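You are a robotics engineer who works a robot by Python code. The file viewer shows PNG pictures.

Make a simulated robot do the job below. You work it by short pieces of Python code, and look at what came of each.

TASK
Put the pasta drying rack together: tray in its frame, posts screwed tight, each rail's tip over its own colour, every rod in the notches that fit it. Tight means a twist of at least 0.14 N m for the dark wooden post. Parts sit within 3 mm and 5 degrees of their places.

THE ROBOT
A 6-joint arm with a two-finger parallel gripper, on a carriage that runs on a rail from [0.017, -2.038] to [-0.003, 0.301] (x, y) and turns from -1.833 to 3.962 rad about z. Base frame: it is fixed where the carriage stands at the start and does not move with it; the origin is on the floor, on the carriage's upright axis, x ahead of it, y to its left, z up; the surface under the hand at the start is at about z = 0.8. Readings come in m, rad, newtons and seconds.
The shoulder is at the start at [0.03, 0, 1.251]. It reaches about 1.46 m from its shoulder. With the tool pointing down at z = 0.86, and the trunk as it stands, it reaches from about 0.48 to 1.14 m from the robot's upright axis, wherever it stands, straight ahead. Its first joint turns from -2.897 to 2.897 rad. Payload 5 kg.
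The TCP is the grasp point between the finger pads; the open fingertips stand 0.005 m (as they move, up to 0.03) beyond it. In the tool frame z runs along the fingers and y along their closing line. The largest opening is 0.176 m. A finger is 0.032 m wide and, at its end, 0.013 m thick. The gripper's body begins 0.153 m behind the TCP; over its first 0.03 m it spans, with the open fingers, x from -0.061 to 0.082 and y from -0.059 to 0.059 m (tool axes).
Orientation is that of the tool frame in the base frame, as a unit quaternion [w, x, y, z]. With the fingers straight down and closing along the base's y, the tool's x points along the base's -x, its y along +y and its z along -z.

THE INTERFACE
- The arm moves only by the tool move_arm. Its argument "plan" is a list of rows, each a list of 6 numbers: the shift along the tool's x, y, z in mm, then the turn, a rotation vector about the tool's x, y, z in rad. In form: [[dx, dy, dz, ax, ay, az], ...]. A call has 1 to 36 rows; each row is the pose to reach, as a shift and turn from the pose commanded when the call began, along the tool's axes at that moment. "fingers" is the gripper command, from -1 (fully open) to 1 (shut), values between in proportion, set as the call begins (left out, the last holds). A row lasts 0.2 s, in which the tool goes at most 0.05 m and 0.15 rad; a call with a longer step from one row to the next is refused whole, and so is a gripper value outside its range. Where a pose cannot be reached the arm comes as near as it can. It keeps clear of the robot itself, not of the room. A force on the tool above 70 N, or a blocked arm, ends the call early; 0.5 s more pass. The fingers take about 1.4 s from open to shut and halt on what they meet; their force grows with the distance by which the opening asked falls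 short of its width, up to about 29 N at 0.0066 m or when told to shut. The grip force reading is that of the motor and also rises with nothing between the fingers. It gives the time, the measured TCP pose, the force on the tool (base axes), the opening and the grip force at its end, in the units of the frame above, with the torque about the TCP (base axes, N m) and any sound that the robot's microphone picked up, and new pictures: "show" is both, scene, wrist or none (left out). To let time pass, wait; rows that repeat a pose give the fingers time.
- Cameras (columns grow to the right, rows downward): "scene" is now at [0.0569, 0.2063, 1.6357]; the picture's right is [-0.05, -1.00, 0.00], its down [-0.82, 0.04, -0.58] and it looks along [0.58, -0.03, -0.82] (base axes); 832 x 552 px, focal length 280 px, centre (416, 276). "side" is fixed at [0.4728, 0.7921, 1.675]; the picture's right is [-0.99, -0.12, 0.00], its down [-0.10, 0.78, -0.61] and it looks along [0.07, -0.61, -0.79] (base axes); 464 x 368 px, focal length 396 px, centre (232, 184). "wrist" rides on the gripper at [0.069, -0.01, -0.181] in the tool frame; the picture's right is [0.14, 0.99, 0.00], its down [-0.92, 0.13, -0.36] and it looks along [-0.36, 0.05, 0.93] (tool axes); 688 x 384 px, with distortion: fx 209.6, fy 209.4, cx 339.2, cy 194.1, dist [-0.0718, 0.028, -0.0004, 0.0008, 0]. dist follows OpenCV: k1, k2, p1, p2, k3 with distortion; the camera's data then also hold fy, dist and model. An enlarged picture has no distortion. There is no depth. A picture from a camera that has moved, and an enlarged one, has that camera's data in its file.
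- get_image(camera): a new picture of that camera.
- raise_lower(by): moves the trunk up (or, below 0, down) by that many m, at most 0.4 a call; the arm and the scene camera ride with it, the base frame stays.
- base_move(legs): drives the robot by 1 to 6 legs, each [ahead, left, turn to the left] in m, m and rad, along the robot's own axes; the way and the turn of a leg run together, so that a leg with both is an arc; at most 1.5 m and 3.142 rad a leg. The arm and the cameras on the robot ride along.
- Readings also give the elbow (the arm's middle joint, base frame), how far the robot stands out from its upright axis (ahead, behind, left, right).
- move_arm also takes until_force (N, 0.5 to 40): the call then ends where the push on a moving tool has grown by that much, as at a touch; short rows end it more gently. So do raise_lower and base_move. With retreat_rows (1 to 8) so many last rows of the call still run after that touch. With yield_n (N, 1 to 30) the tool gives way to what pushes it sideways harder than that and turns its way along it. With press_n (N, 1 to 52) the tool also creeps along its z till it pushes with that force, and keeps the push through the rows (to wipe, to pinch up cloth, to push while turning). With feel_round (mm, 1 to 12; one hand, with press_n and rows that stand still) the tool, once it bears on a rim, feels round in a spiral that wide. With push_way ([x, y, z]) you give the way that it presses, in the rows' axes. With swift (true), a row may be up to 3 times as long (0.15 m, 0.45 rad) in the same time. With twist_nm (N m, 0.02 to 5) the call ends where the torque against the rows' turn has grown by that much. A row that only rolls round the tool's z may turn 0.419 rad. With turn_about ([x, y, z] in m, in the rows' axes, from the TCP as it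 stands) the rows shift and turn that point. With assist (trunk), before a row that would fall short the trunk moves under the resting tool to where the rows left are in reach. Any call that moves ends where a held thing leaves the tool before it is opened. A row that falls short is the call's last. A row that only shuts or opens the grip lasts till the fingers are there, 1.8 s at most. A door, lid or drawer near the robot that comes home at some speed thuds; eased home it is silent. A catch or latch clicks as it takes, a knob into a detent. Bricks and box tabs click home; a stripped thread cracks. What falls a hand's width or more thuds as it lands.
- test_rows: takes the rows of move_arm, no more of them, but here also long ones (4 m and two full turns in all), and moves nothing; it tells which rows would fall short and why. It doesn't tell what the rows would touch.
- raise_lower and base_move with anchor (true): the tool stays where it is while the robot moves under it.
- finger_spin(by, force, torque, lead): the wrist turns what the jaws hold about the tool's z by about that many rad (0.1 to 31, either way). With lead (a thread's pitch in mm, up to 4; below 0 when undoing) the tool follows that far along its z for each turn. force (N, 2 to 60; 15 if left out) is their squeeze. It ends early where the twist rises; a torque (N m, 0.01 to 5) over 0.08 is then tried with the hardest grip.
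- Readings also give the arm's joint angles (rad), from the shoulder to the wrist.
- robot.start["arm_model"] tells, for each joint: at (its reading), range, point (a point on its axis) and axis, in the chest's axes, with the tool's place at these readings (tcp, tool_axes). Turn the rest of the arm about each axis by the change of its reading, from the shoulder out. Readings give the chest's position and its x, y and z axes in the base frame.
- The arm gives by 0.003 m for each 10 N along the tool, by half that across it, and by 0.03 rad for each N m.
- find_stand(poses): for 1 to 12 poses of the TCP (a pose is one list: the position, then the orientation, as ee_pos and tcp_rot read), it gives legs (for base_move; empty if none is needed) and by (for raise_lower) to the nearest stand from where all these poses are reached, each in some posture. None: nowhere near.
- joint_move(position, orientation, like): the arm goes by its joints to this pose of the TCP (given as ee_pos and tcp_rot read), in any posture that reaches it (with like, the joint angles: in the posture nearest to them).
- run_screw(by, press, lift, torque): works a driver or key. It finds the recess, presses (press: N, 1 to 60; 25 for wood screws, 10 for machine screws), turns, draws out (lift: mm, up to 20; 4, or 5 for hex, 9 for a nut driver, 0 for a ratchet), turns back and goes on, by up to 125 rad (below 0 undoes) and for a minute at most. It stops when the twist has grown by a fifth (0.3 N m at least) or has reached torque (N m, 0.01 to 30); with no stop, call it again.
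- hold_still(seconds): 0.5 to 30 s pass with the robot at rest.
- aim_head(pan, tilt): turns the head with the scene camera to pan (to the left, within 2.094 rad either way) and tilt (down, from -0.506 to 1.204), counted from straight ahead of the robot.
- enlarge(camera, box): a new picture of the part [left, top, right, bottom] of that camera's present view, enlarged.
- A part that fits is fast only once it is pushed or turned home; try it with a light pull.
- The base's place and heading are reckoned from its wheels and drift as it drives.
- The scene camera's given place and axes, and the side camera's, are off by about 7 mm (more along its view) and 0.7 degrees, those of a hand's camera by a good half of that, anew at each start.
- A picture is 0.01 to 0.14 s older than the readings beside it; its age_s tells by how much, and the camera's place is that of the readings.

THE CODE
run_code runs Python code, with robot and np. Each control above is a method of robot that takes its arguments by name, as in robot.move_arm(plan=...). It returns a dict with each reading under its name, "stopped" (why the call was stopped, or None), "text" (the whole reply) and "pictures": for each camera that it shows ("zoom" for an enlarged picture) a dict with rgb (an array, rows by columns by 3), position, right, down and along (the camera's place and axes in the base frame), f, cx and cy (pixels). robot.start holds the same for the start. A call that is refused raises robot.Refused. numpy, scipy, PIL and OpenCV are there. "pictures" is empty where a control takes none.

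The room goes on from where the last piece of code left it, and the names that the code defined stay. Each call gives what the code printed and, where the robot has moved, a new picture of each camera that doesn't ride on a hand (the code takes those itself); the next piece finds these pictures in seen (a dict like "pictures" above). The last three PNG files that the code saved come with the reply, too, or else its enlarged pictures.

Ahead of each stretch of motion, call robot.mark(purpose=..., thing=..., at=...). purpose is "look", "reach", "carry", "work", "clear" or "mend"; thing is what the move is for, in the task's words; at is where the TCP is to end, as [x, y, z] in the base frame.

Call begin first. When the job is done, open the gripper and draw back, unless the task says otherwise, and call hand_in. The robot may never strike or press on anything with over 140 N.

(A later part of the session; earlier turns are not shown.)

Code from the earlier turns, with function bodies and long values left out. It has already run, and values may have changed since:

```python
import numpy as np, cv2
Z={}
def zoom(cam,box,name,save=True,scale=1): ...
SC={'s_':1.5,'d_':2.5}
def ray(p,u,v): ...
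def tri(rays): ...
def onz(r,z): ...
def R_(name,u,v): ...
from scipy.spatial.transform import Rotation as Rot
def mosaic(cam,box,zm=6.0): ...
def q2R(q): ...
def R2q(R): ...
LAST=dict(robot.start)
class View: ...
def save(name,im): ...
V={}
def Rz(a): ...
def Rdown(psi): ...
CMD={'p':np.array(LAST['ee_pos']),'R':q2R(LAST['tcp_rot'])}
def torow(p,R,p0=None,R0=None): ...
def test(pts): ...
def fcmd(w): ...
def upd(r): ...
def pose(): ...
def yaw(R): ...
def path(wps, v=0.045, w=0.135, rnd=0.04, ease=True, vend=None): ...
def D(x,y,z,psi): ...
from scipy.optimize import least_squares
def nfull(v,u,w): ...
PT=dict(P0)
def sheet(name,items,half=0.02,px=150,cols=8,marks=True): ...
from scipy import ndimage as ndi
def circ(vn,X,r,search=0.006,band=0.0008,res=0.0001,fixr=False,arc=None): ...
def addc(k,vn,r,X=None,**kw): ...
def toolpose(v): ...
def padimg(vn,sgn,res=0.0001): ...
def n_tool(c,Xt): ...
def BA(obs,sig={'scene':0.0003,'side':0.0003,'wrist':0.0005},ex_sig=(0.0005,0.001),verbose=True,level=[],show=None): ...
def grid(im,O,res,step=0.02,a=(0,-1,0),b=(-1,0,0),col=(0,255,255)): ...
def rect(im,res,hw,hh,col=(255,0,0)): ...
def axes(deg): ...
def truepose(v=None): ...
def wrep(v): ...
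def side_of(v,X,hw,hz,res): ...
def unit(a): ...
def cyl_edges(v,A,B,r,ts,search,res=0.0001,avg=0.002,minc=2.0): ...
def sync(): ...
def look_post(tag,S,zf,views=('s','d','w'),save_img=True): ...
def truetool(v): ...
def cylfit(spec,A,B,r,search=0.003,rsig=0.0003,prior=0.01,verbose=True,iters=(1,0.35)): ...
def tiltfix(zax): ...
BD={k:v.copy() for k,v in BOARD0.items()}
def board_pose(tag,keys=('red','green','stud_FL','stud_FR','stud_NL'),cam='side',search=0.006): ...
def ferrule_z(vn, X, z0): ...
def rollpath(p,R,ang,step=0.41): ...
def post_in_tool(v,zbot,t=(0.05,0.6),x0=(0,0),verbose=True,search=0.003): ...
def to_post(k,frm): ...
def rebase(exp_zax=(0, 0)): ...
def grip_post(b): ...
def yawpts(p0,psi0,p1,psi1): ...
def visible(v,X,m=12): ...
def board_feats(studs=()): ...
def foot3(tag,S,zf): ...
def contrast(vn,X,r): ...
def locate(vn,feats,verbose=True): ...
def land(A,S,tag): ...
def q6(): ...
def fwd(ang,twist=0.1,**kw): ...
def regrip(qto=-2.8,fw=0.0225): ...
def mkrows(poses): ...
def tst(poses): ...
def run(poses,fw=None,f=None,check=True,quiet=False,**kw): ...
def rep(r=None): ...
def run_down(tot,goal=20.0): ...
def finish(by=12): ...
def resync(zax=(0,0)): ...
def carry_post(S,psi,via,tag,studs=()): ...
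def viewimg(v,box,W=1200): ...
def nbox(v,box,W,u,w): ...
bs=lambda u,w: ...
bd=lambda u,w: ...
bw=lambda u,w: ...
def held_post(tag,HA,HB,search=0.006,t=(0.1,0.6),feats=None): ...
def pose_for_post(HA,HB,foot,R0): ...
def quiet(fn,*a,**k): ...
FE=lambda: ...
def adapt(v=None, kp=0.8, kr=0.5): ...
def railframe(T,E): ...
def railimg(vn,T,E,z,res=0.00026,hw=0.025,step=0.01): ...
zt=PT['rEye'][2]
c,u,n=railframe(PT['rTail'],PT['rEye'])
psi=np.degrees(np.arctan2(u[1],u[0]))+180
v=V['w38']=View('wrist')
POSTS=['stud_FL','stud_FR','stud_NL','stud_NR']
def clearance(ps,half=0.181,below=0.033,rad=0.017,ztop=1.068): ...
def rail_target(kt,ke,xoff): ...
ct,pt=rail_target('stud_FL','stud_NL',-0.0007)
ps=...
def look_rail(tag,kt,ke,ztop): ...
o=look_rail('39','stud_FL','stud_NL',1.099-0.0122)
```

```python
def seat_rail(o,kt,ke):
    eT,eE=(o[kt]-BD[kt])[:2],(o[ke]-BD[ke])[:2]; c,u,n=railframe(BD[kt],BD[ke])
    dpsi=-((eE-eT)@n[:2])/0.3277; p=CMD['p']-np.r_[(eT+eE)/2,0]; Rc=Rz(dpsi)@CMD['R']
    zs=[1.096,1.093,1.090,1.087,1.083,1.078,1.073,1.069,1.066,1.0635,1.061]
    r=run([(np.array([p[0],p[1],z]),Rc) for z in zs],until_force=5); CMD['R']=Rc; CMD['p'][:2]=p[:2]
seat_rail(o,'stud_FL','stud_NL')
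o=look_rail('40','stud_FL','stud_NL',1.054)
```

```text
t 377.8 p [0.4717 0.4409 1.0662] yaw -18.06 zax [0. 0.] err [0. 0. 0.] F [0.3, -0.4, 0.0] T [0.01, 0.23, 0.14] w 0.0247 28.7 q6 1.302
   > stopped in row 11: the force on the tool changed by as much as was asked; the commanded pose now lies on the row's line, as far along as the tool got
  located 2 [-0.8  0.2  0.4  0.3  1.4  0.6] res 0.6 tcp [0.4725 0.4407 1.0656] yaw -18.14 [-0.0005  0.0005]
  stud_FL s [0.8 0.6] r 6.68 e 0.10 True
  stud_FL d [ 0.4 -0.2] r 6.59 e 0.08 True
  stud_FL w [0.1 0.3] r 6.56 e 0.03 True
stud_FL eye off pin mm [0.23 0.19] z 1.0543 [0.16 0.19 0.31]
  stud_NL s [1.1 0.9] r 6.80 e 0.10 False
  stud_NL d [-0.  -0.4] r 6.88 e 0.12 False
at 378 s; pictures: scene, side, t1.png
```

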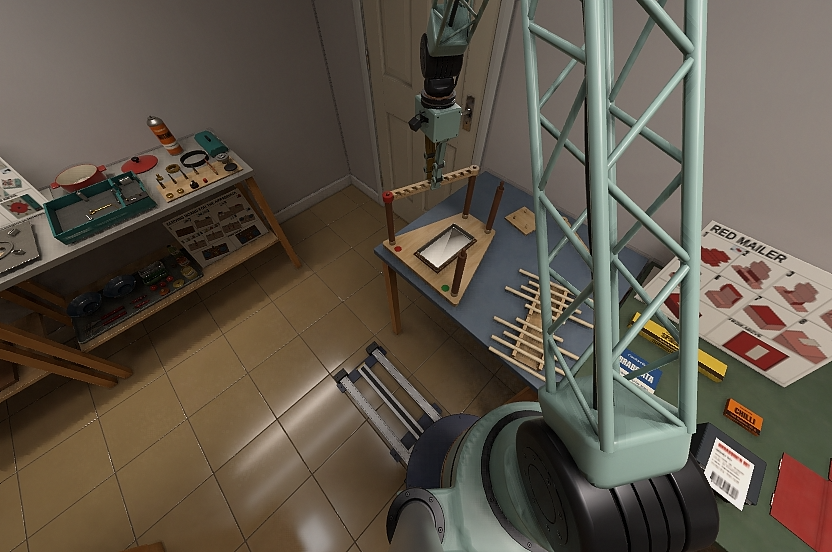

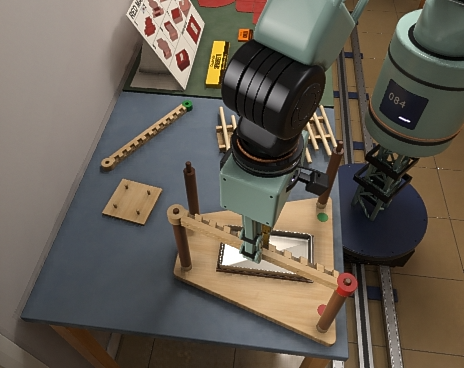

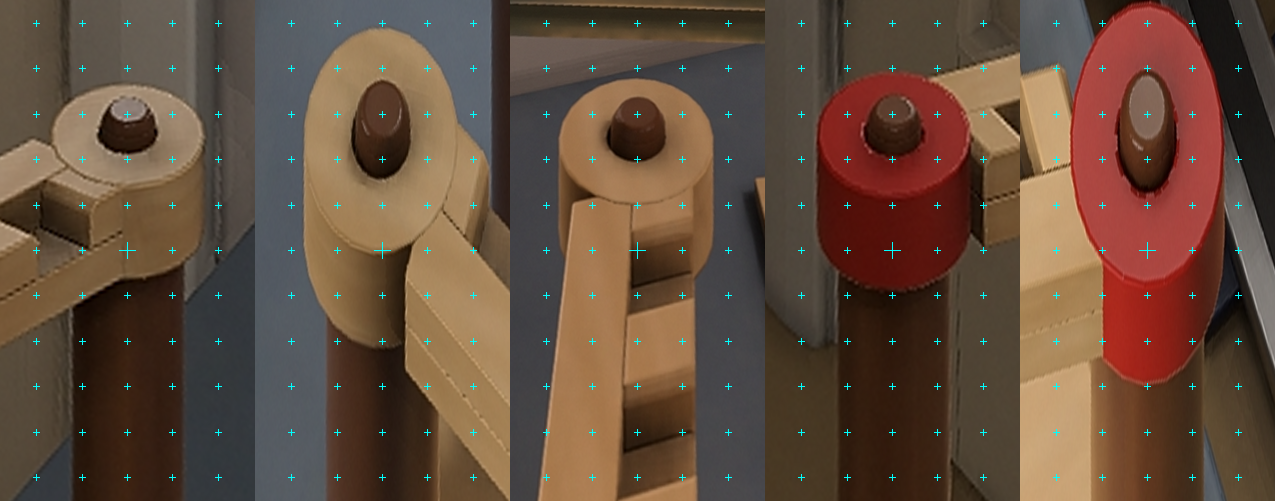

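```python
CMD['p'][2]=1.0655
robot.mark(purpose='clear',thing='red rail',at=[float(CMD['p'][0]),float(CMD['p'][1]),1.12])
run([(CMD['p'],CMD['R'])],fw=0.042)
c,u,n=railframe(PT['gTail'],PT['gEye']); psi=np.degrees(np.arctan2(u[1],u[0]))+180; print(c,psi)
p=CMD['p'].copy()
robot.mark(purpose='reach',thing='green rail',at=[float(c[0]),float(c[1]),0.831])
ps=path([D(p[0],p[1],1.13,pt),D(0.70,0.13,1.13,32),D(c[0],c[1],0.93,psi),D(c[0],c[1],0.862,psi)],rnd=[0.02,0.06,0.04]); print(len(ps))
print(min(np.linalg.norm(q[0][:2]-BD['stud_FR'][:2]) for q in ps[5:] if q[0][2]<1.11))
run(ps)
v=V['w41']=View('wrist'); wrep(v); locate('w41',[('eye',PT[k]) for k in('gEye','gTail')])
v.cover([c+u*0.1,c-u*0.1],4.0)
save('t1',railimg('w41',PT['gTail'],PT['gEye'],zt,hw=0.04))
```

```text
t 378.3 p [0.4716 0.441  1.0661] yaw -18.06 zax [ 0.0017 -0.0023] err [-0.6 -0.5  0.6] F [0.2, 0.0, -0.2] T [0.0, -0.01, -0.02] w 0.0418 0.2 q6 1.302
   > mean force: [-0.06, 0.17, 0.22]
[ 0.82855058 -0.04019588  0.81890695] 57.462689359467035
21
0.17872136862296203
t 383.0 p [ 0.8266 -0.0416  0.8625] yaw 57.23 zax [0.0008 0.0027] err [-2.  -1.4  0.5] F [-0.4, 0.3, 0.4] T [0.03, -0.05, -0.02] w 0.0418 0.0 q6 -0.77
cam-based tcp [ 0.8289 -0.0407  0.8631] yaw 57.22 zax [0.002 0.006] err [ 0.4 -0.5  1.1] [ 0.006  -0.002  -0.0042]
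    eye [0.5 0.6] r 6.50 e 0.02 c 118 True
  located 1 [-0.2 -0.2 -0.3 -0.4  0.3  0.1] res 0.1 tcp [ 0.8287 -0.0409  0.8628] yaw 57.22 [0.0017 0.0057]
at 383 s; pictures: scene, side, t1.png
```

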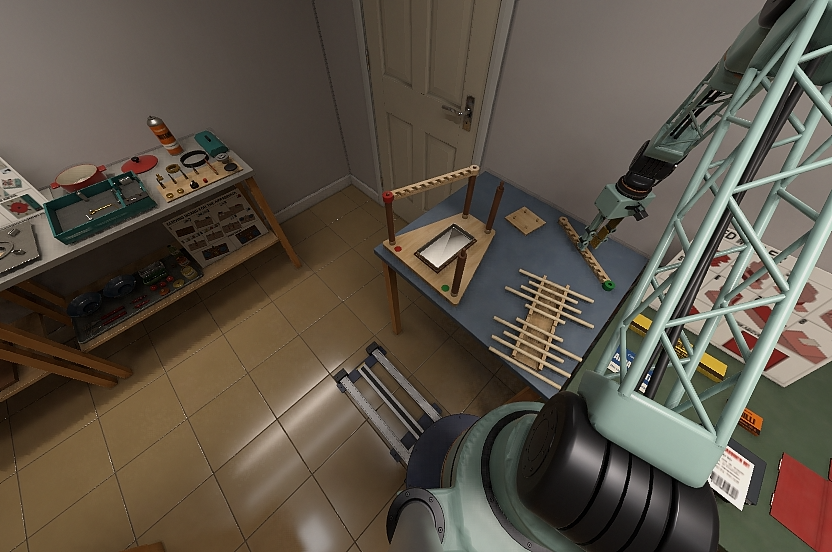

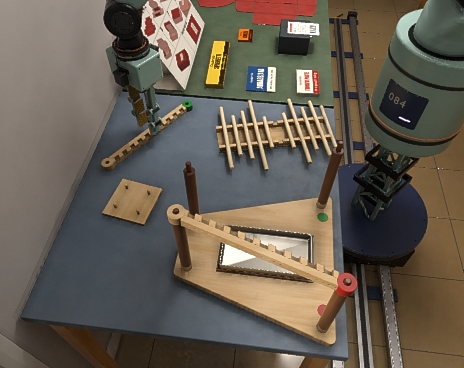

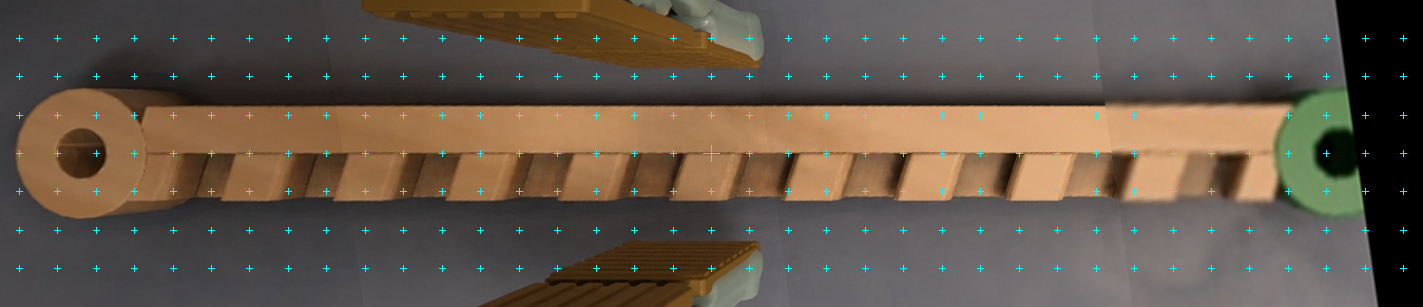

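```python
adapt(V['w41'],0.8,0.3)
run(path([D(c[0],c[1],0.8318,psi)],v=0.02))
run([(CMD['p'],CMD['R'])],f=1.0)
assert 0.023<LAST['gripper_width']<0.026
v=V['w42']=View('wrist'); wrep(v); locate('w42',[('eye',PT['gTail'])]); p,R=truetool(v); xo=(R.T@(c-p))[0]; print('rail middle in tool',(R.T@(c-p)*1000).round(1))
ct,pt=rail_target('stud_FR','stud_NR',xo); print(ct,pt)
robot.mark(purpose='carry',thing='green rail',at=[float(ct[0]),float(ct[1]),1.066])
ps=path([D(c[0],c[1],0.90,psi),D(0.76,0.0,1.135,48),D(ct[0],ct[1],1.13,pt),D(ct[0],ct[1],1.099,pt)],rnd=[0.03,0.06,0.015],w=0.12); print(len(ps),clearance(ps[:-5]))
assert clearance(ps[:-5])>0.05
run(ps)
PT['gone']=np.zeros(3)
o=look_rail('43','stud_FR','stud_NR',1.099-0.0115)
```

```text
t 384.3 p [ 0.8281 -0.0418  0.8309] yaw 57.23 zax [0.0035 0.0019] err [-0.5 -1.6 -0.9] F [0.6, 0.6, 0.4] T [0.01, -0.01, -0.02] w 0.0418 0.0 q6 -0.768
t 385.0 p [ 0.828  -0.0418  0.8306] yaw 57.23 zax [0.0035 0.0019] err [-0.6 -1.6 -1.2] F [0.7, 0.4, -0.5] T [0.04, -0.02, 0.01] w 0.0246 28.5 q6 -0.768
   > mean force: [-0.05, -0.13, 0.31]
cam-based tcp [ 0.8281 -0.0399  0.831 ] yaw 57.18 zax [0.0011 0.004 ] err [-0.5  0.3 -0.8] [ 0.004  -0.001  -0.0049]
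no marks
rail middle in tool [ 0.1 -0.6 12.1]
[0.47157775 0.22339292 0.83571152] 17.58090014346119
18 0.2600223963796091
t 389.1 p [0.4708 0.2228 1.0977] yaw 17.72 zax [0.0059 0.0009] err [-0.8 -0.6 -1.3] F [0.3, -0.1, -1.3] T [0.02, -0.06, -0.02] w 0.0246 28.8 q6 0.497
  located 1 [-0.7  0.6  0.5  1.7  1.5  0.5] res 0.5 tcp [0.4711 0.2232 1.0978] yaw 17.73 [0.0058 0.0025]
  stud_FR s [-1.6 -0.2] r 6.47 e 0.09 True
  stud_FR d [-0.4  1.5] r 6.48 e 0.03 True
  stud_FR w [-2.2 -0.1] r 6.43 e 0.02 True
stud_FR eye off pin mm [-0.24  0.51] z 1.0862 [0.21 0.14 0.34]
  stud_NR s [-0.8 -1.2] r 6.51 e 0.04 True
  stud_NR d [0.6 1.1] r 6.48 e 0.04 True
stud_NR eye off pin mm [ 0.24 -0.48] z 1.0861 [0.06 0.06]
at 389 s; pictures: scene, side, t1.png
```

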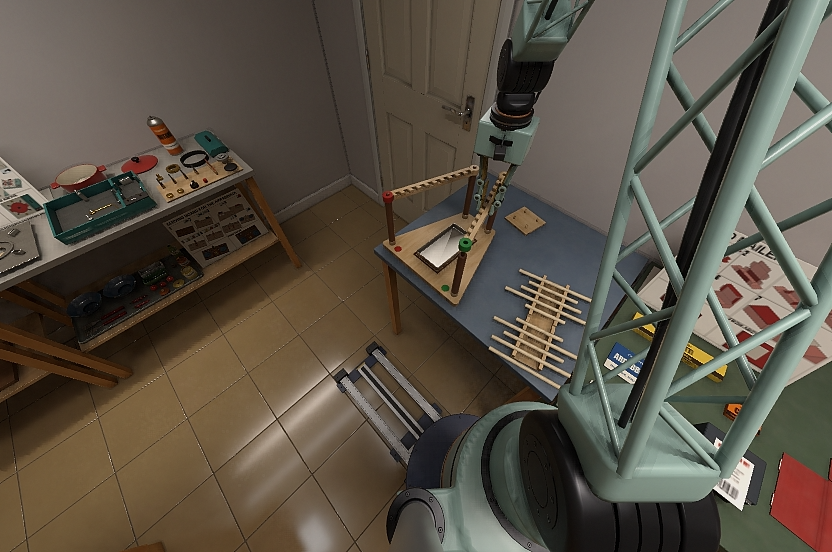

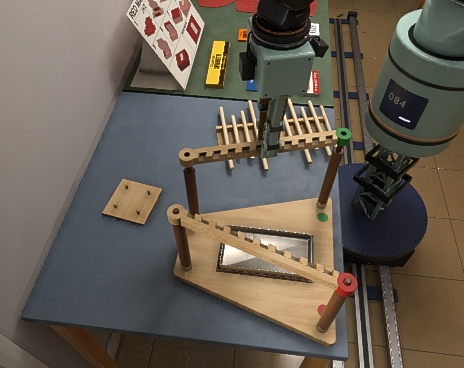

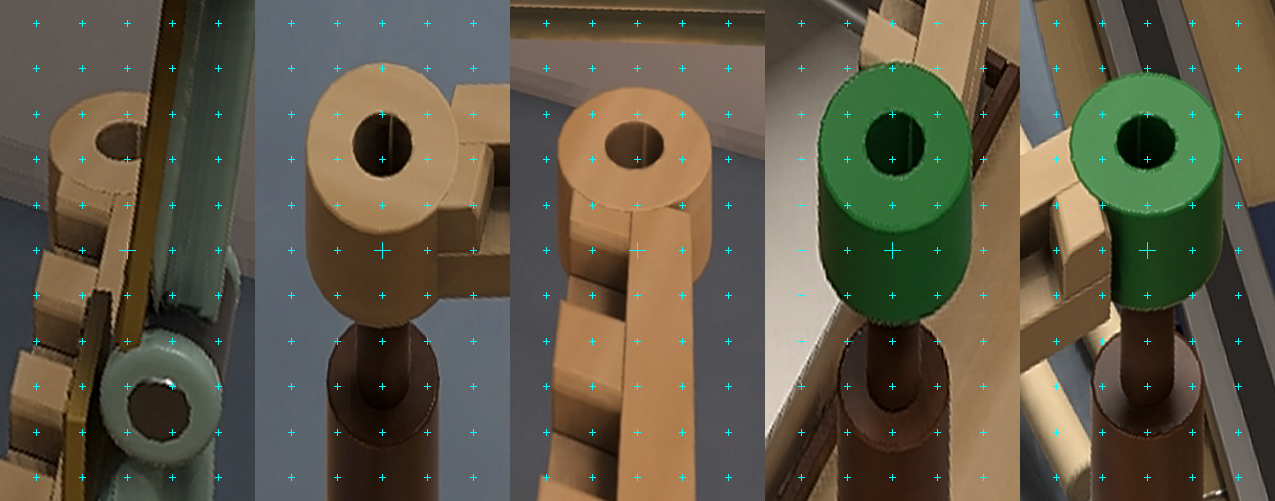

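```python
seat_rail(o,'stud_FR','stud_NR')
o=look_rail('44','stud_FR','stud_NR',1.054)
```

```text
t 391.7 p [0.47   0.2228 1.066 ] yaw 17.72 zax [0.0059 0.0009] err [0. 0. 0.] F [0.0, 0.8, 1.3] T [-0.1, 0.24, -0.01] w 0.0246 28.2 q6 0.501
   > stopped in row 11: the force on the tool changed by as much as was asked; the commanded pose now lies on the row's line, as far along as the tool got
  located 1 [ 0.  -0.3 -0.2 -0.7 -0.1  0.1] res 0.1 tcp [0.4707 0.2234 1.0667] yaw 17.53 [ 0.0052 -0.0006]
  stud_FR s [0.2 0.4] r 6.46 e 0.09 True
  stud_FR d [ 0.  -0.2] r 6.60 e 0.05 True
  stud_FR w [-0.1  0.3] r 6.58 e 0.07 True
stud_FR eye off pin mm [-0.16  0.17] z 1.0543 [0.06 0.17 0.14]
  stud_NR s [ 0.7 -0.1] r 6.84 e 0.13 False
  stud_NR d [-0.1 -1. ] r 6.79 e 0.10 False
at 392 s; pictures: scene, side, t1.png
```

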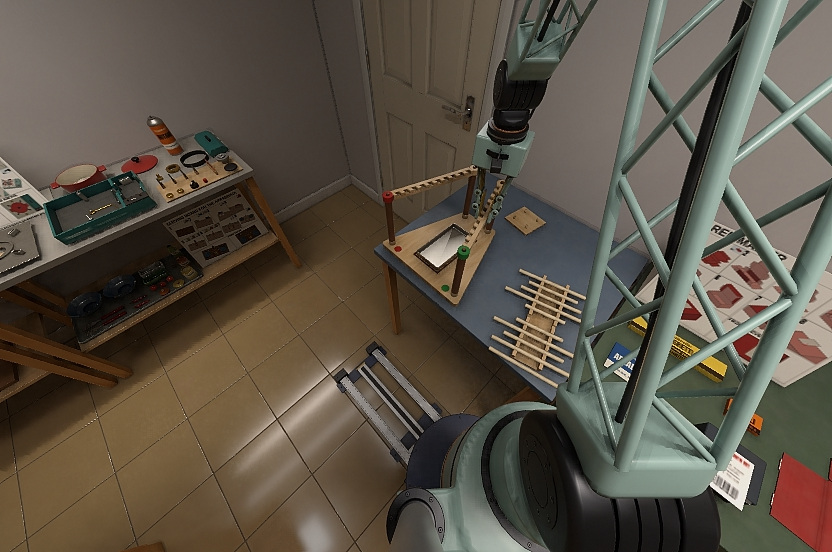

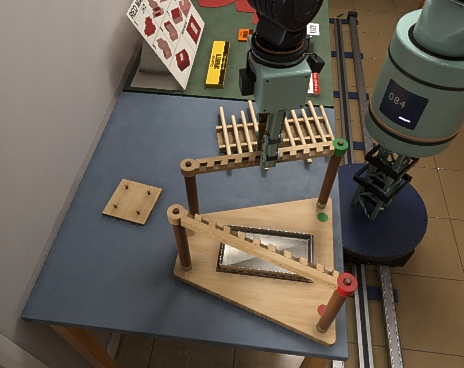

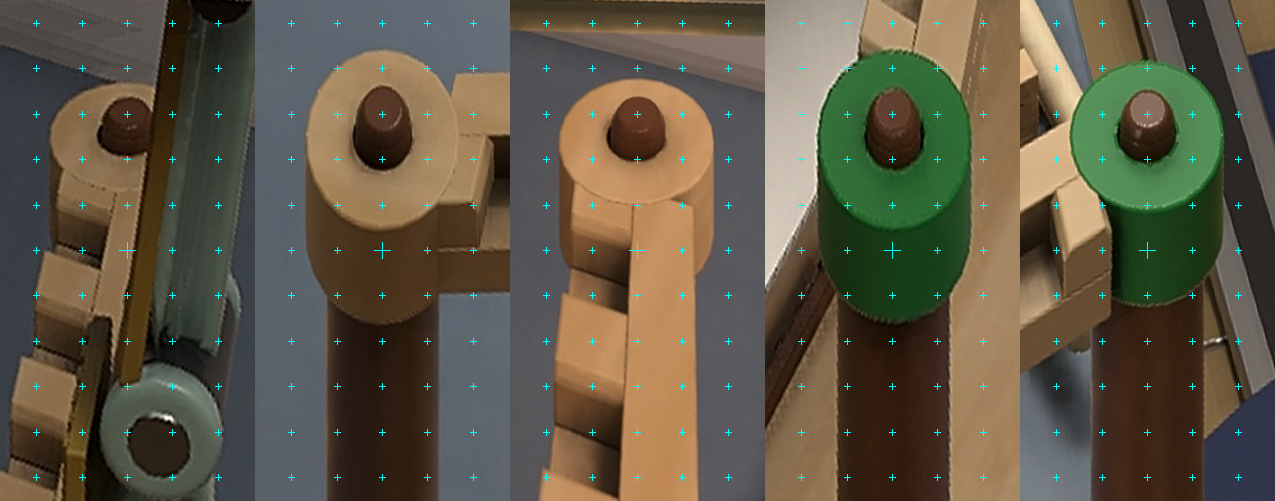

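```python
sL=[(250,208),(349,235),(342,291),(286,367),(456,377),(494,494),(405,593),(520,627),(498,711),(537,781)]
sR=[(671,92),(626,156),(685,194),(788,219),(685,309),(764,410),(908,431),(866,514),(951,557),(967,654)]
dL=[(214,729),(285,624),(380,652),(492,738),(537,561),(711,561),(841,682),(894,579),(1001,627),(1070,631)]
dR=[(126,240),(222,309),(295,271),(356,189),(471,317),(625,287),(670,176),(774,242),(834,190),(928,229)]
def rz(name,vn,uv):
    s=SC[name[:2]]; p=Z[name]; return V[vn].ray(np.array([(uv[0]/s-p['cx'])/p['f'],(uv[1]/s-p['cy'])/p['f']]))
def rod_end(vn,E,ax,r=0.006,search=0.004):
    # place of an end face along the axis, from the outline of its rim; ax points outward
    v=V[vn]; o,_=v.pose(); d=unit(E-o); lat=unit(np.cross(ax,d)); up=np.cross(lat,ax)
    if up@d>0: up=-up
    side=-up if (ax@d)<0 else up      # rim point that makes the outline
    vals=[]
    for a in(-0.5,-0.25,0,0.25,0.5):
        C=E+(r-0.0004)*(side*np.cos(a)+lat*np.sin(a)); im=v.plane(C,ax,lat,search,0.0003,0.0001).mean(0)
        g=np.linalg.norm(ndi.gaussian_filter1d(im,3,axis=0,order=1),axis=1); vals.append((g.argmax()-(len(g)-1)/2)*0.0001)
    return np.median(vals)
ROD={}
for i in range(10):
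    A,_=tri([rz('s_rods','s0',sL[i]),rz('d_rods','d0',dL[i])]); B,_=tri([rz('s_rods','s0',sR[i]),rz('d_rods','d0',dR[i])])
    A,B,_=cylfit({k:(0.05,0.95,20) for k in('s0','d0','w1','w12','w0')},A,B,0.006,search=0.003,verbose=(i in(0,9)))
    ax=unit(B-A); ea={k:rod_end(k,A,-ax) for k in('s0','w1','w0')}; eb={k:rod_end(k,B,ax) for k in('s0','w1','w12','d0')}
    A=A-ax*np.median(list(ea.values())); B=B+ax*np.median(list(eb.values())); ROD[i+1]=(A,B)
    print(i+1,'L %.1f'%(np.linalg.norm(B-A)*1000),'c',((A+B)/2).round(4),'az %.2f'%np.degrees(np.arctan2(ax[1],ax[0])),'dz %.1f'%((B-A)[2]*1000),np.round(np.array(list(ea.values()))*1000,1),np.round(np.array(list(eb.values()))*1000,1))
```

```text
cyl [0.5623 0.076  0.8208] [ 0.6295 -0.172   0.8205] {'s0': (32, 40, 0.1, 5.69), 'd0': (36, 37, 0.04, 5.99), 'w1': (33, 39, 0.09, 5.83), 'w12': (35, 39, 0.07, 5.87), 'w0': (29, 36, 0.12, 5.72)}
1 L 254.6 c [ 0.5955 -0.0466  0.8207] az -74.85 dz -0.3 [-1.8  0.5  0.3] [-2.6 -2.  -2.8 -2.7]
2 L 164.7 c [ 0.5647 -0.0549  0.8207] az -74.82 dz -0.3 [-2.7  0.1 -0.1] [-1.2 -0.6 -1.4 -1.3]
3 L 200.7 c [ 0.5337 -0.0631  0.8206] az -74.83 dz -0.0 [-2.4  0.4  0.3] [-2.5 -1.7 -2.7 -2.6]
4 L 290.7 c [ 0.5029 -0.0715  0.8206] az -74.83 dz 0.0 [-1.6  0.6  0.5] [-2.  -1.2 -2.3 -2. ]
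5 L 128.8 c [ 0.472  -0.0799  0.8205] az -74.89 dz 0.1 [-3.4 -0.3 -0.2] [-2.1 -1.5 -2.5 -2.4]
6 L 146.8 c [ 0.4102 -0.0966  0.8205] az -74.85 dz 0.2 [-3.5 -0.4 -0.3] [-2.5 -1.9 -3.  -2.7]
7 L 272.9 c [ 0.3793 -0.1051  0.8204] az -74.85 dz -0.4 [-2.2  0.3  0.4] [-2.  -1.  -2.2 -1.8]
8 L 183.3 c [ 0.3484 -0.1136  0.8204] az -74.83 dz 0.1 [-3.2 -0.1  0. ] [-2.3 -1.4  1.3 -2.4]
9 L 237.1 c [ 0.3175 -0.1218  0.8202] az -74.84 dz -0.5 [-2.8 -0.1  0.1] [-1.6 -0.7 -1.8 -1.5]
  cyl [ 0.2581 -0.0228  0.8044] [ 0.3082 -0.2389  0.804 ] {'s0': (40, 40, 0.02, 5.69), 'd0': (36, 40, 0.06, 6.03), 'w1': (14, 26, 0.08, 5.75), 'w12': (26, 36, 0.07, 5.84), 'w0': (39, 39, 0.03, 5.82)}
10 L 219.1 c [ 0.2829 -0.1297  0.8042] az -76.95 dz -0.4 [-3.  -0.1 -0.2] [-2.4 -4.  -2.7 -2.2]
at 392 s; pictures: none, as the robot has not moved
```

```python
CMD['p'][2]=1.066
robot.mark(purpose='clear',thing='green rail',at=[0.475,0.22,1.13])
run([(CMD['p'],CMD['R'])],fw=0.040)
adapt(None,0.6,0.4)
p=CMD['p'].copy()
robot.mark(purpose='reach',thing='rod',at=[0.503,-0.0715,0.845])
run(path([D(p[0],p[1],1.135,pt+8),D(0.535,-0.045,1.135,100)],rnd=0.025))
V['d45']=View('side').add([160,130,370,300],5.0); V['s45']=View('scene').add([375,155,515,265],6.0)
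v=V['w45']=View('wrist'); wrep(v)
for k in BD: v.cover([BD[k]*[1,1,0]+[0,0,1.054 if k.startswith('stud') else 0.824]],4.0) if visible(v,BD[k]) else None
RC=(BD['stud_FL']+BD['stud_FR']+BD['stud_NL']+BD['stud_NR'])/4; RU=unit(((BD['stud_FL']+BD['stud_FR'])-(BD['stud_NL']+BD['stud_NR']))*[1,1,0]); RN=np.array([-RU[1],RU[0],0]); print(RC,np.degrees(np.arctan2(RU[1],RU[0])))
def rackimg(vn,z=1.0543,res=0.0004,hy=0.185,hx=0.18): return V[vn].plane([RC[0],RC[1],z],-RN,-RU,hy,hx,res)
im=np.ascontiguousarray(rackimg('d45',res=0.00032).astype(np.uint8)); H,W=im.shape[:2]
for i in range(10):
    s=0.126-0.028*i; L=0.1288+0.018*i
    for sg in(-1,1):
        cv2.rectangle(im,(int(W/2+sg*L/2/0.00032),int(H/2-(s+0.006)/0.00032)),(int(W/2+sg*(L/2-0.02)/0.00032),int(H/2-(s-0.006)/0.00032)),(0,255,255),1)
save('t1',im)
```

```text
t 392.4 p [0.47   0.2228 1.0659] yaw 17.72 zax [0.0059 0.0009] err [-1.6 -0.6 -0.1] F [0.5, 0.7, -0.3] T [0.02, -0.01, 0.0] w 0.0399 0.2 q6 0.501
   > mean force: [-0.21, -0.28, -0.01]
t 395.7 p [ 0.5346 -0.0468  1.1343] yaw 99.98 zax [-0.0005  0.0056] err [-0.4 -1.8 -0.7] F [-0.2, -0.8, 0.0] T [0.06, -0.01, 0.0] w 0.0399 0.1 q6 -1.4
cam-based tcp [ 0.5338 -0.0464  1.1341] yaw 99.95 zax [-0.0025  0.0066] err [-1.2 -1.4 -0.9] [ 0.0066  0.0025 -0.0008]
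[0.47194056 0.33186114 0.83575086] -0.24407416454252306
at 396 s; pictures: scene, side, t1.png
```

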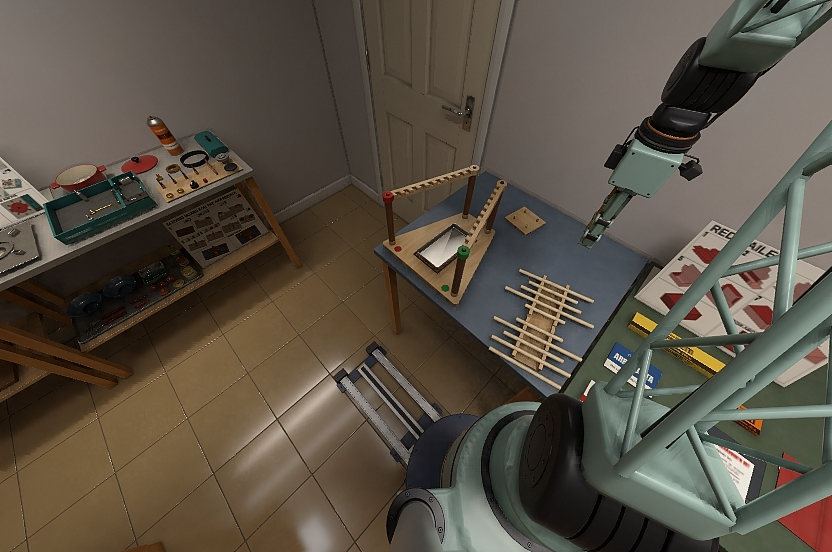

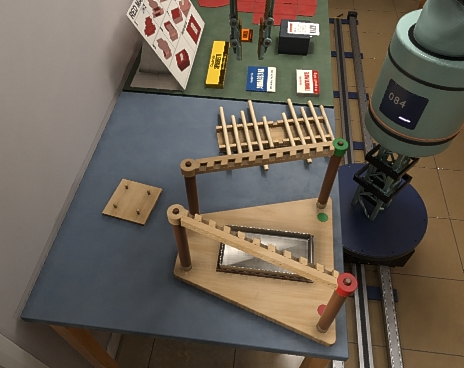

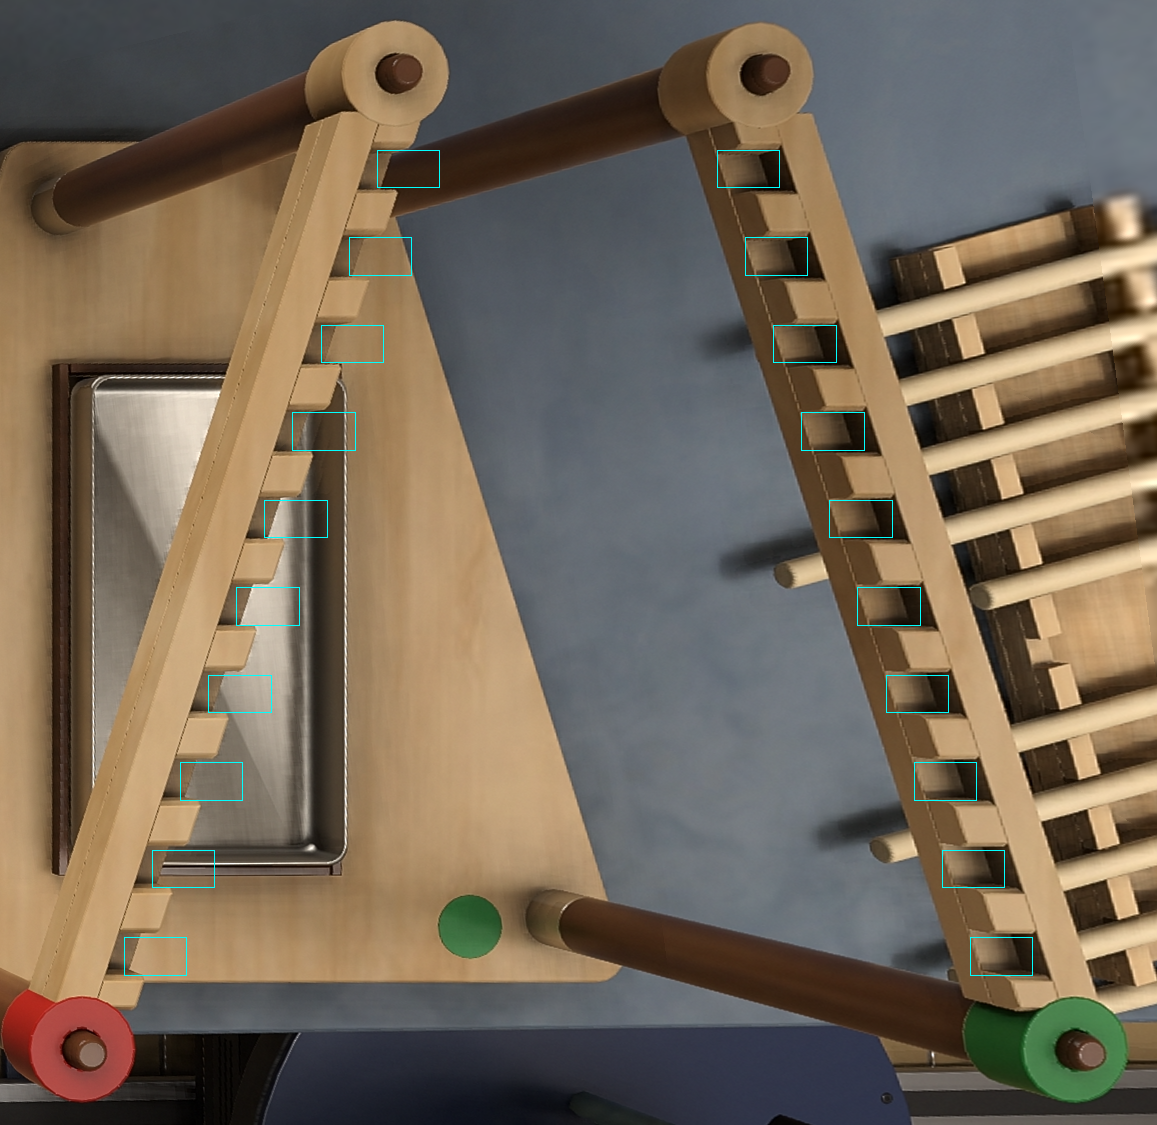

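```python
r=robot.base_move(legs=[[0.411,0.3686,0.0],[0.0,0.0,-1.0]],anchor=True); upd(r); rep(r); print(LAST['robot x, y, heading'],LAST['chest position'],LAST['joint angles'],LAST['stands out'])
```

```text
t 415.2 p [ 0.537  -0.0432  1.1344] yaw 100.14 zax [-0.0026 -0.0031] err [ 2.   1.8 -0.6] F [-0.3, 0.7, 0.1] T [-0.01, 0.02, 0.04] w 0.0399 0.0 q6 -2.313
[0.0017, 0.2896, -0.147] [-0.0021, 0.2899, 1.2516] [0.426, 0.414, 0.0, 2.124, -0.007, 0.604, -2.313] [0.653, 0.247, 0.34, 2.55]
at 415 s; pictures: scene, side
```

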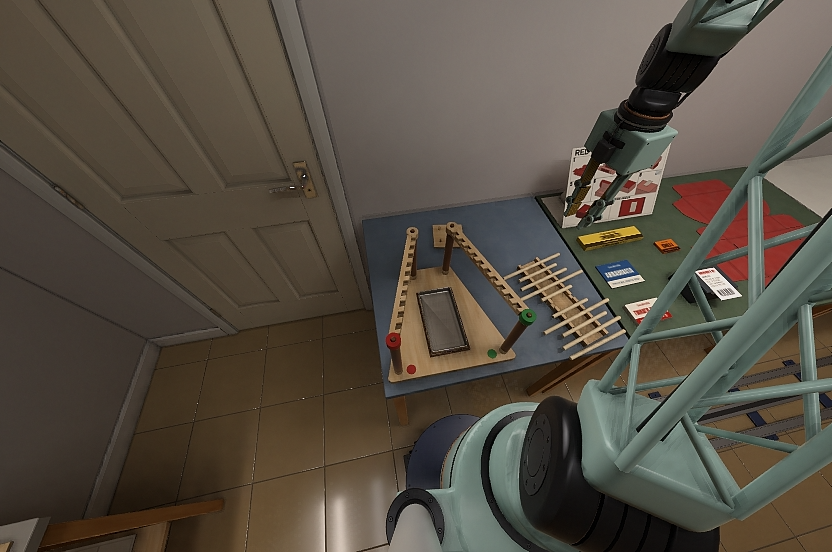

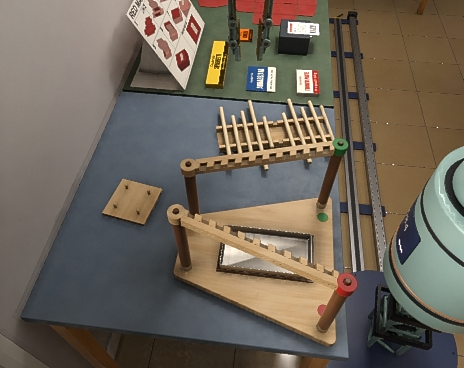

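```python
r=robot.raise_lower(by=-0.21); upd(r); CMD['p'],CMD['R']=sync(); rep(r); print(LAST['chest position'],LAST['joint angles'],LAST['trunk travel left (down, up)'])
CMD['R']=Rot.from_matrix([CMD['R'],Rdown(np.radians(yaw(CMD['R'])))]).mean().as_matrix()
v=V['s46']=View('scene'); 
for k in('red','green'): v.cover([BD[k]]); Y,rr,e=circ('s46',BD[k],0.014,search=0.005); print(k,((Y-BD[k])*1000).round(2),rr,e)
v.add([385,240,620,420],4.0)
im=np.ascontiguousarray(rackimg('s46',res=0.00032).astype(np.uint8)); H,W=im.shape[:2]
for i in range(10):
    s=0.126-0.028*i; L=0.1288+0.018*i
    for sg in(-1,1):
        cv2.rectangle(im,(int(W/2+sg*L/2/0.00032),int(H/2-(s+0.006)/0.00032)),(int(W/2+sg*(L/2-0.02)/0.00032),int(H/2-(s-0.006)/0.00032)),(0,255,255),1)
save('t1',im)
for i,sl in((4,10),(10,6),(9,7),(5,1)):
    c=(ROD[i][0]+ROD[i][1])/2; t=RC+RU*(0.126-0.028*(sl-1))
    print(i,test([[c[0],c[1],0.9,105],[c[0],c[1],c[2]+0.022,105],[c[0],c[1],1.12,100],[t[0],t[1],1.125,90],[t[0],t[1],1.07,90]]))
```

```text
t 418.3 p [ 0.5363 -0.0424  0.9246] yaw 100.07 zax [-0.001  -0.0044] err [ 0.3 -0.1  0.1] F [-1.3, -0.2, 0.1] T [0.02, 0.08, 0.01] w 0.0399 0.0 q6 -2.313
[-0.0021, 0.2906, 1.0446] [0.426, 0.415, 0.0, 2.126, -0.007, 0.6, -2.313] [-0.008, 0.342]
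red [-0.34 -0.04  0.  ] 0.013941541603654642 4.996715713479108e-05
green [-0.38  0.07  0.  ] 0.013990311144189667 5.27444600126078e-05
4 every row is in reach
10 every row is in reach
9 every row is in reach
5 every row is in reach
at 418 s; pictures: scene, side, t1.png
```

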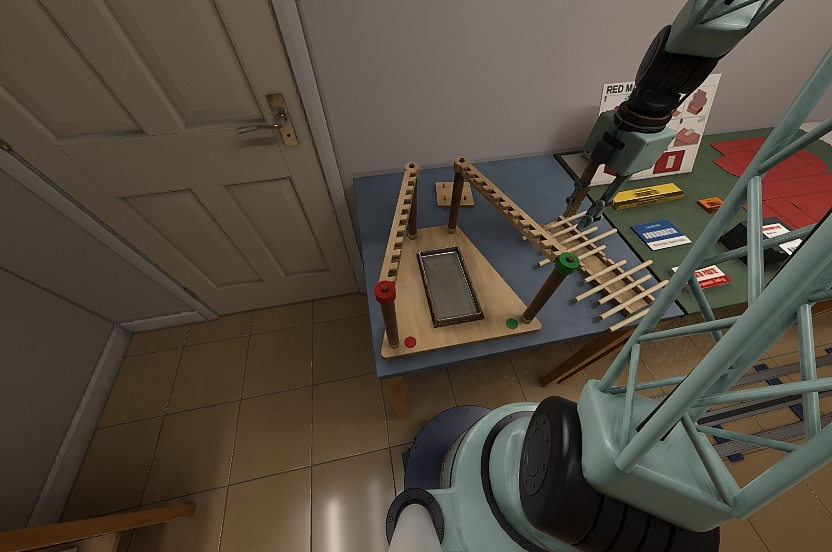

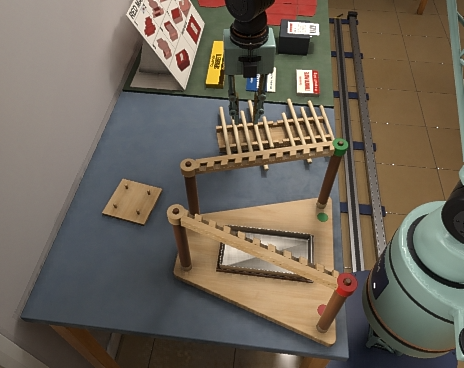

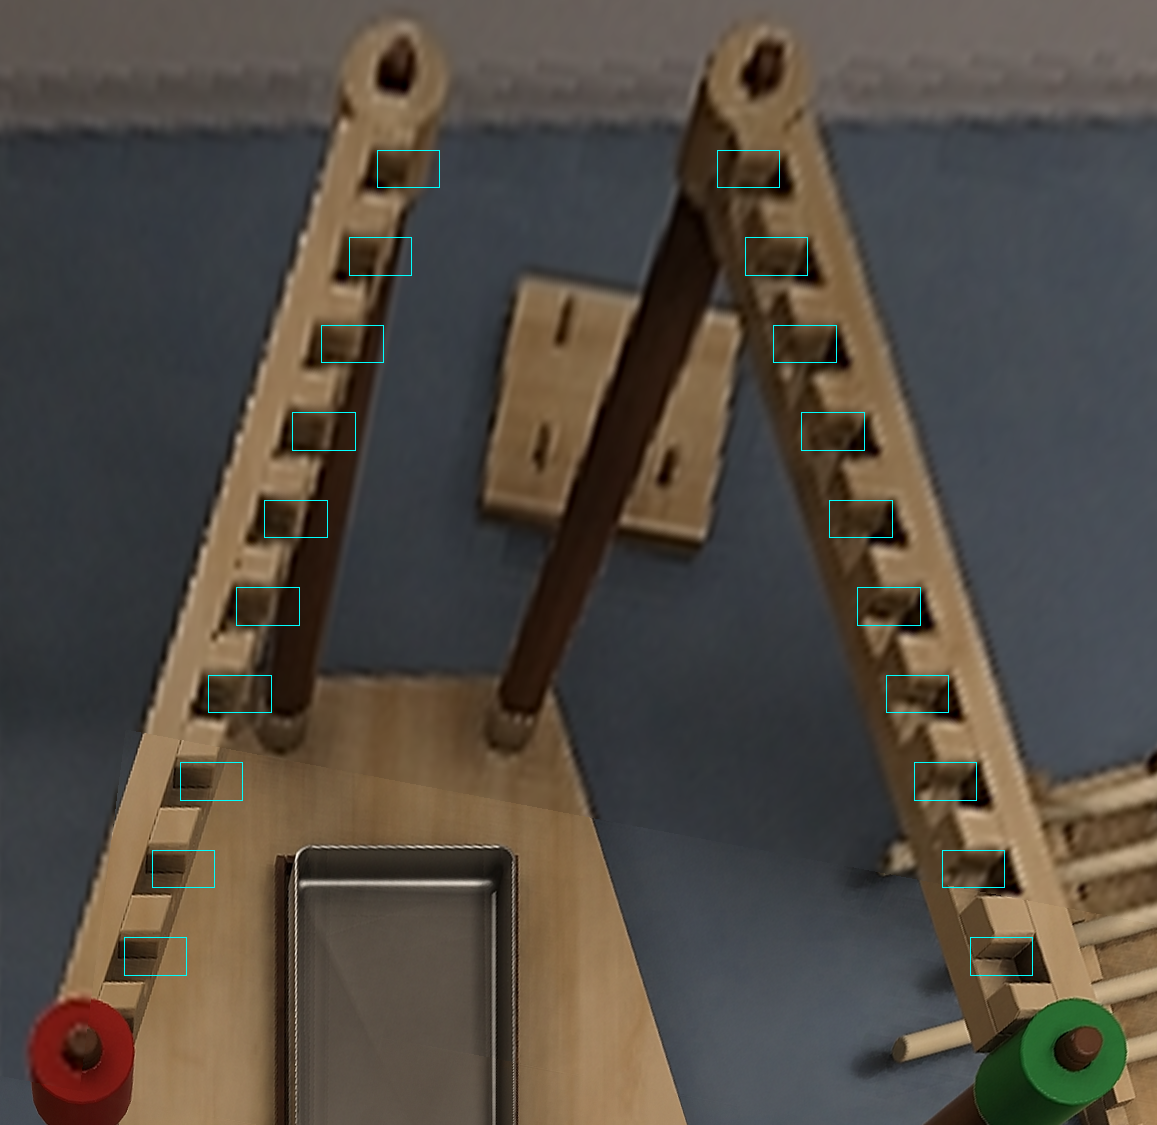

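```python
V['s46'].add([370,150,590,310],6.0)
ZR=1.0543
def slot(sl): return np.r_[(RC+RU*(0.126-0.028*(sl-1)))[:2],ZR],0.1288+0.018*(sl-1)
def endimg(vn,sl,sg,z=ZR,res=0.00015,h=0.017,box=True):
    t,L=slot(sl); O=t+RN*sg*L/2; O[2]=z
    im=np.ascontiguousarray(V[vn].plane(O,-RN,-RU,h,h,res).astype(np.uint8)); c=(im.shape[0]-1)//2; k=int(round(0.006/res))
    if box:
        for a in(-k,k): cv2.line(im,(c,c+a),(c+sg*25,c+a),(0,255,255),1)
        cv2.line(im,(c,c-k),(c,c+k),(0,255,255),1)
    cv2.putText(im,'%s %d'%(vn,sl),(2,12),0,0.4,(255,255,0),1); return im
save('t1',np.vstack([np.hstack([endimg(vn,sl,sg) for vn in('d45','s46') for sg in(1,-1)]) for sl in(1,4,7,10)]))
t,L=slot(7); O=t-RN*(0.1085+0.3216*0.042-0.0128)
ur=unit((BD['stud_FR']-BD['stud_NR'])*[1,1,0])
save('t2',grid(V['d45'].plane([O[0],O[1],1.0443],-ur,[0,0,-1],0.06,0.022,0.0001),None,0.0001,0.005))
```

```text
at 418 s; pictures: t1.png, t2.png
```

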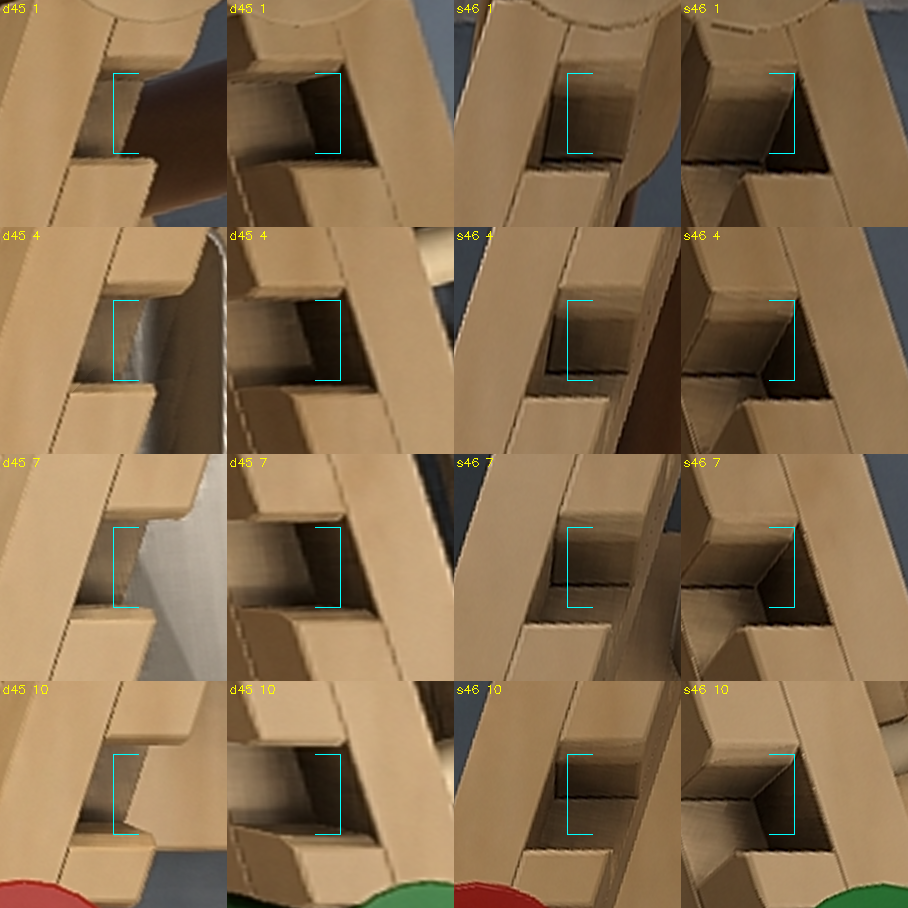

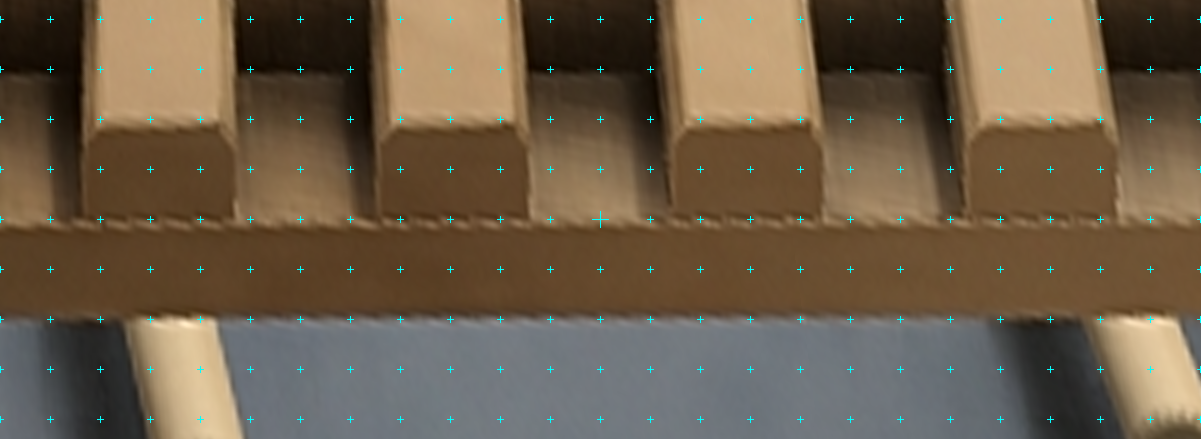

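```python
EYE={}
for k in POSTS:
    X=np.r_[BD[k][:2],ZR]; rays=[]
    for vn in('d45','s46','s45','w45'):
        if not visible(V[vn],X): continue
        Y,rr,e=circ(vn,X,0.017,search=0.002,band=0.0006); print(k,vn,((Y-X)[:2]*1000).round(2),'r %.2f e %.2f'%(rr*1e3,e*1e3))
        if vn!='w45' and e<0.00015: rays.append(V[vn].ray(V[vn].norm(Y)))
    Y,e=tri(rays); EYE[k]=Y; print('  ->',((Y-X)*1000).round(2),np.round(np.array(e)*1e3,2))
def rod_rel(v,A,B,search=0.004,verbose=True):
    # a rod of known length and height, as this one wrist view has it
    V['tmp']=v; A=np.array(A);B=np.array(B); L=np.linalg.norm(B-A)
    for f in(1,0.3):
        ax=unit(B-A); n=unit(np.cross([0,0,1],ax)); E=cyl_edges(v,A,B,0.0059,np.linspace(0.04,0.96,40),max(search*f,0.001))
        O=np.array([e[0] for e in E]);Dd=np.array([e[1] for e in E]);S=np.array([e[2] for e in E])
        def res(x):
            a=A+x[0]*n;b=B+x[1]*n; m=np.cross(unit(b-a),Dd); m/=np.linalg.norm(m,axis=1)[:,None]
            return np.r_[(((O-a)*m).sum(1)*S-(0.0059+x[2]))/0.00012,x[2]/0.0003]
        s=least_squares(res,np.zeros(3),loss='soft_l1',x_scale=0.001); s=least_squares(res,s.x,loss='cauchy',x_scale=0.001); A=A+s.x[0]*n;B=B+s.x[1]*n
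    ax=unit(B-A); ea=end_vs_table(v,A,-ax); eb=end_vs_table(v,B,ax)
    sh=np.nanmean([-ea,eb]) if np.isfinite([ea,eb]).any() else 0
    if verbose: print('  rod fit: inliers',int((np.abs(s.fun)<2.5).sum()),'/',len(E),'r %.2f'%((0.0059+s.x[2])*1e3),'ends %.2f %.2f'%(-ea*1e3,eb*1e3))
    return A+ax*sh,B+ax*sh
def end_vs_table(v,E,ax,search=0.006):
    if not visible(v,E,4): return np.nan
    o,_=v.pose(); d=unit(E-o); lat=unit(np.cross(ax,d)); up=np.cross(lat,ax)
    if up@d>0: up=-up
    side=-up if (ax@d)<0 else up; vals=[]
    for a in(-0.4,-0.2,0,0.2,0.4):
        C=E+0.0054*(side*np.cos(a)+lat*np.sin(a)); im=v.plane(C,ax,lat,search,0.0003,0.0001).mean(0)
        w=im[:,0]-im[:,2]; g=-ndi.gaussian_filter1d(w,2.5,order=1); g[:4]=0; g[-4:]=0; vals.append((g.argmax()-(len(g)-1)/2)*0.0001)
    return np.median(vals)
def rodimg(v,A,B,name='t1',res=0.00024,hw=0.045):
    ax=unit(B-A); n=unit(np.cross([0,0,1],ax)); L=np.linalg.norm(B-A)
    save(name,rect(v.plane((A+B)/2,ax,-n,L/2+0.015,hw,res),res,L/2,0.006,col=(0,255,255)))
ZG=0.0237   # TCP above the rod's axis in the grip
def rod_psi(A,B): ax=B-A; return np.degrees(np.arctan2(ax[1],ax[0]))+180
def hover_rod(i,wps=(),off=0.0,fw=0.020,img=True):
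    A,B=ROD[i]; g=(A+B)/2+unit(B-A)*off; psi=rod_psi(A,B)
    robot.mark(purpose='reach',thing='rod',at=[float(g[0]),float(g[1]),float(g[2]+ZG)])
    ps=path(list(wps)+[D(g[0],g[1],g[2]+0.085,psi),D(g[0],g[1],g[2]+0.042,psi)],rnd=[0.02,0.06,0.03,0.03][:len(wps)]+[0.02]); run(ps,fw=fw)
    v=V['wh']=View('wrist'); v.cover([A,B],4.0,m=10); A2,B2=rod_rel(v,A,B); p,R=toolpose(v)
    g2=(A2+B2)/2+unit(B2-A2)*off; d=g2-p; d-=R[:,2]*(d@R[:,2]); dpsi=(rod_psi(A2,B2)-yaw(R)+180)%360-180
    print('  to correct mm',(d*1000).round(2),'deg %.2f'%dpsi,'| cam tcp err',((p-CMD['p'])*1000).round(1),R[:2,2].round(4))
    if img: rodimg(v,A2,B2)
    return d,dpsi,(p[2]+pose()[0][2])/2-CMD['p'][2]
h=hover_rod(4)
```

```text
stud_FL d45 [0.42 0.3 ] r 17.01 e 0.06
stud_FL s46 [-0.44  0.3 ] r 16.97 e 0.09
stud_FL s45 [0.21 0.14] r 16.93 e 0.15
  -> [ 0.39  0.2  -0.3 ] [0.12 0.22 0.15]
stud_FR d45 [-0.31  0.31] r 16.96 e 0.15
stud_FR s46 [-0.66  0.46] r 16.95 e 0.12
stud_FR s45 [-0.23  0.17] r 16.89 e 0.07
  -> [-0.24  0.24 -0.15] [0.06 0.14 0.13]
stud_NL d45 [0.58 0.04] r 16.59 e 0.07
stud_NL s46 [0.15 0.15] r 16.69 e 0.08
stud_NL s45 [0.92 0.67] r 16.80 e 0.12
  -> [0.47 0.18 0.19] [0.16 0.37 0.28]
stud_NR d45 [ 0.28 -0.49] r 16.68 e 0.11
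stud_NR s46 [-0.36  0.11] r 16.86 e 0.08
stud_NR s45 [ 0.08 -0.23] r 17.01 e 0.07
  -> [ 0.1  -0.29 -0.15] [0.31 0.33 0.13]
t 419.6 p [ 0.5035 -0.0724  0.8617] yaw 105.37 zax [-0.0008  0.0056] err [ 0.6 -0.9 -0.9] F [0.9, 0.0, -0.1] T [-0.03, 0.0, -0.03] w 0.0201 0.0 q6 -2.487
  rod fit: inliers 76 / 77 r 5.95 ends 0.20 0.50
  to correct mm [-1.41 -0.68 -0.  ] deg -0.15 | cam tcp err [ 0.7 -0.  -0.2] [-0.0009  0.0035]
at 420 s; pictures: scene, side, t1.png
```

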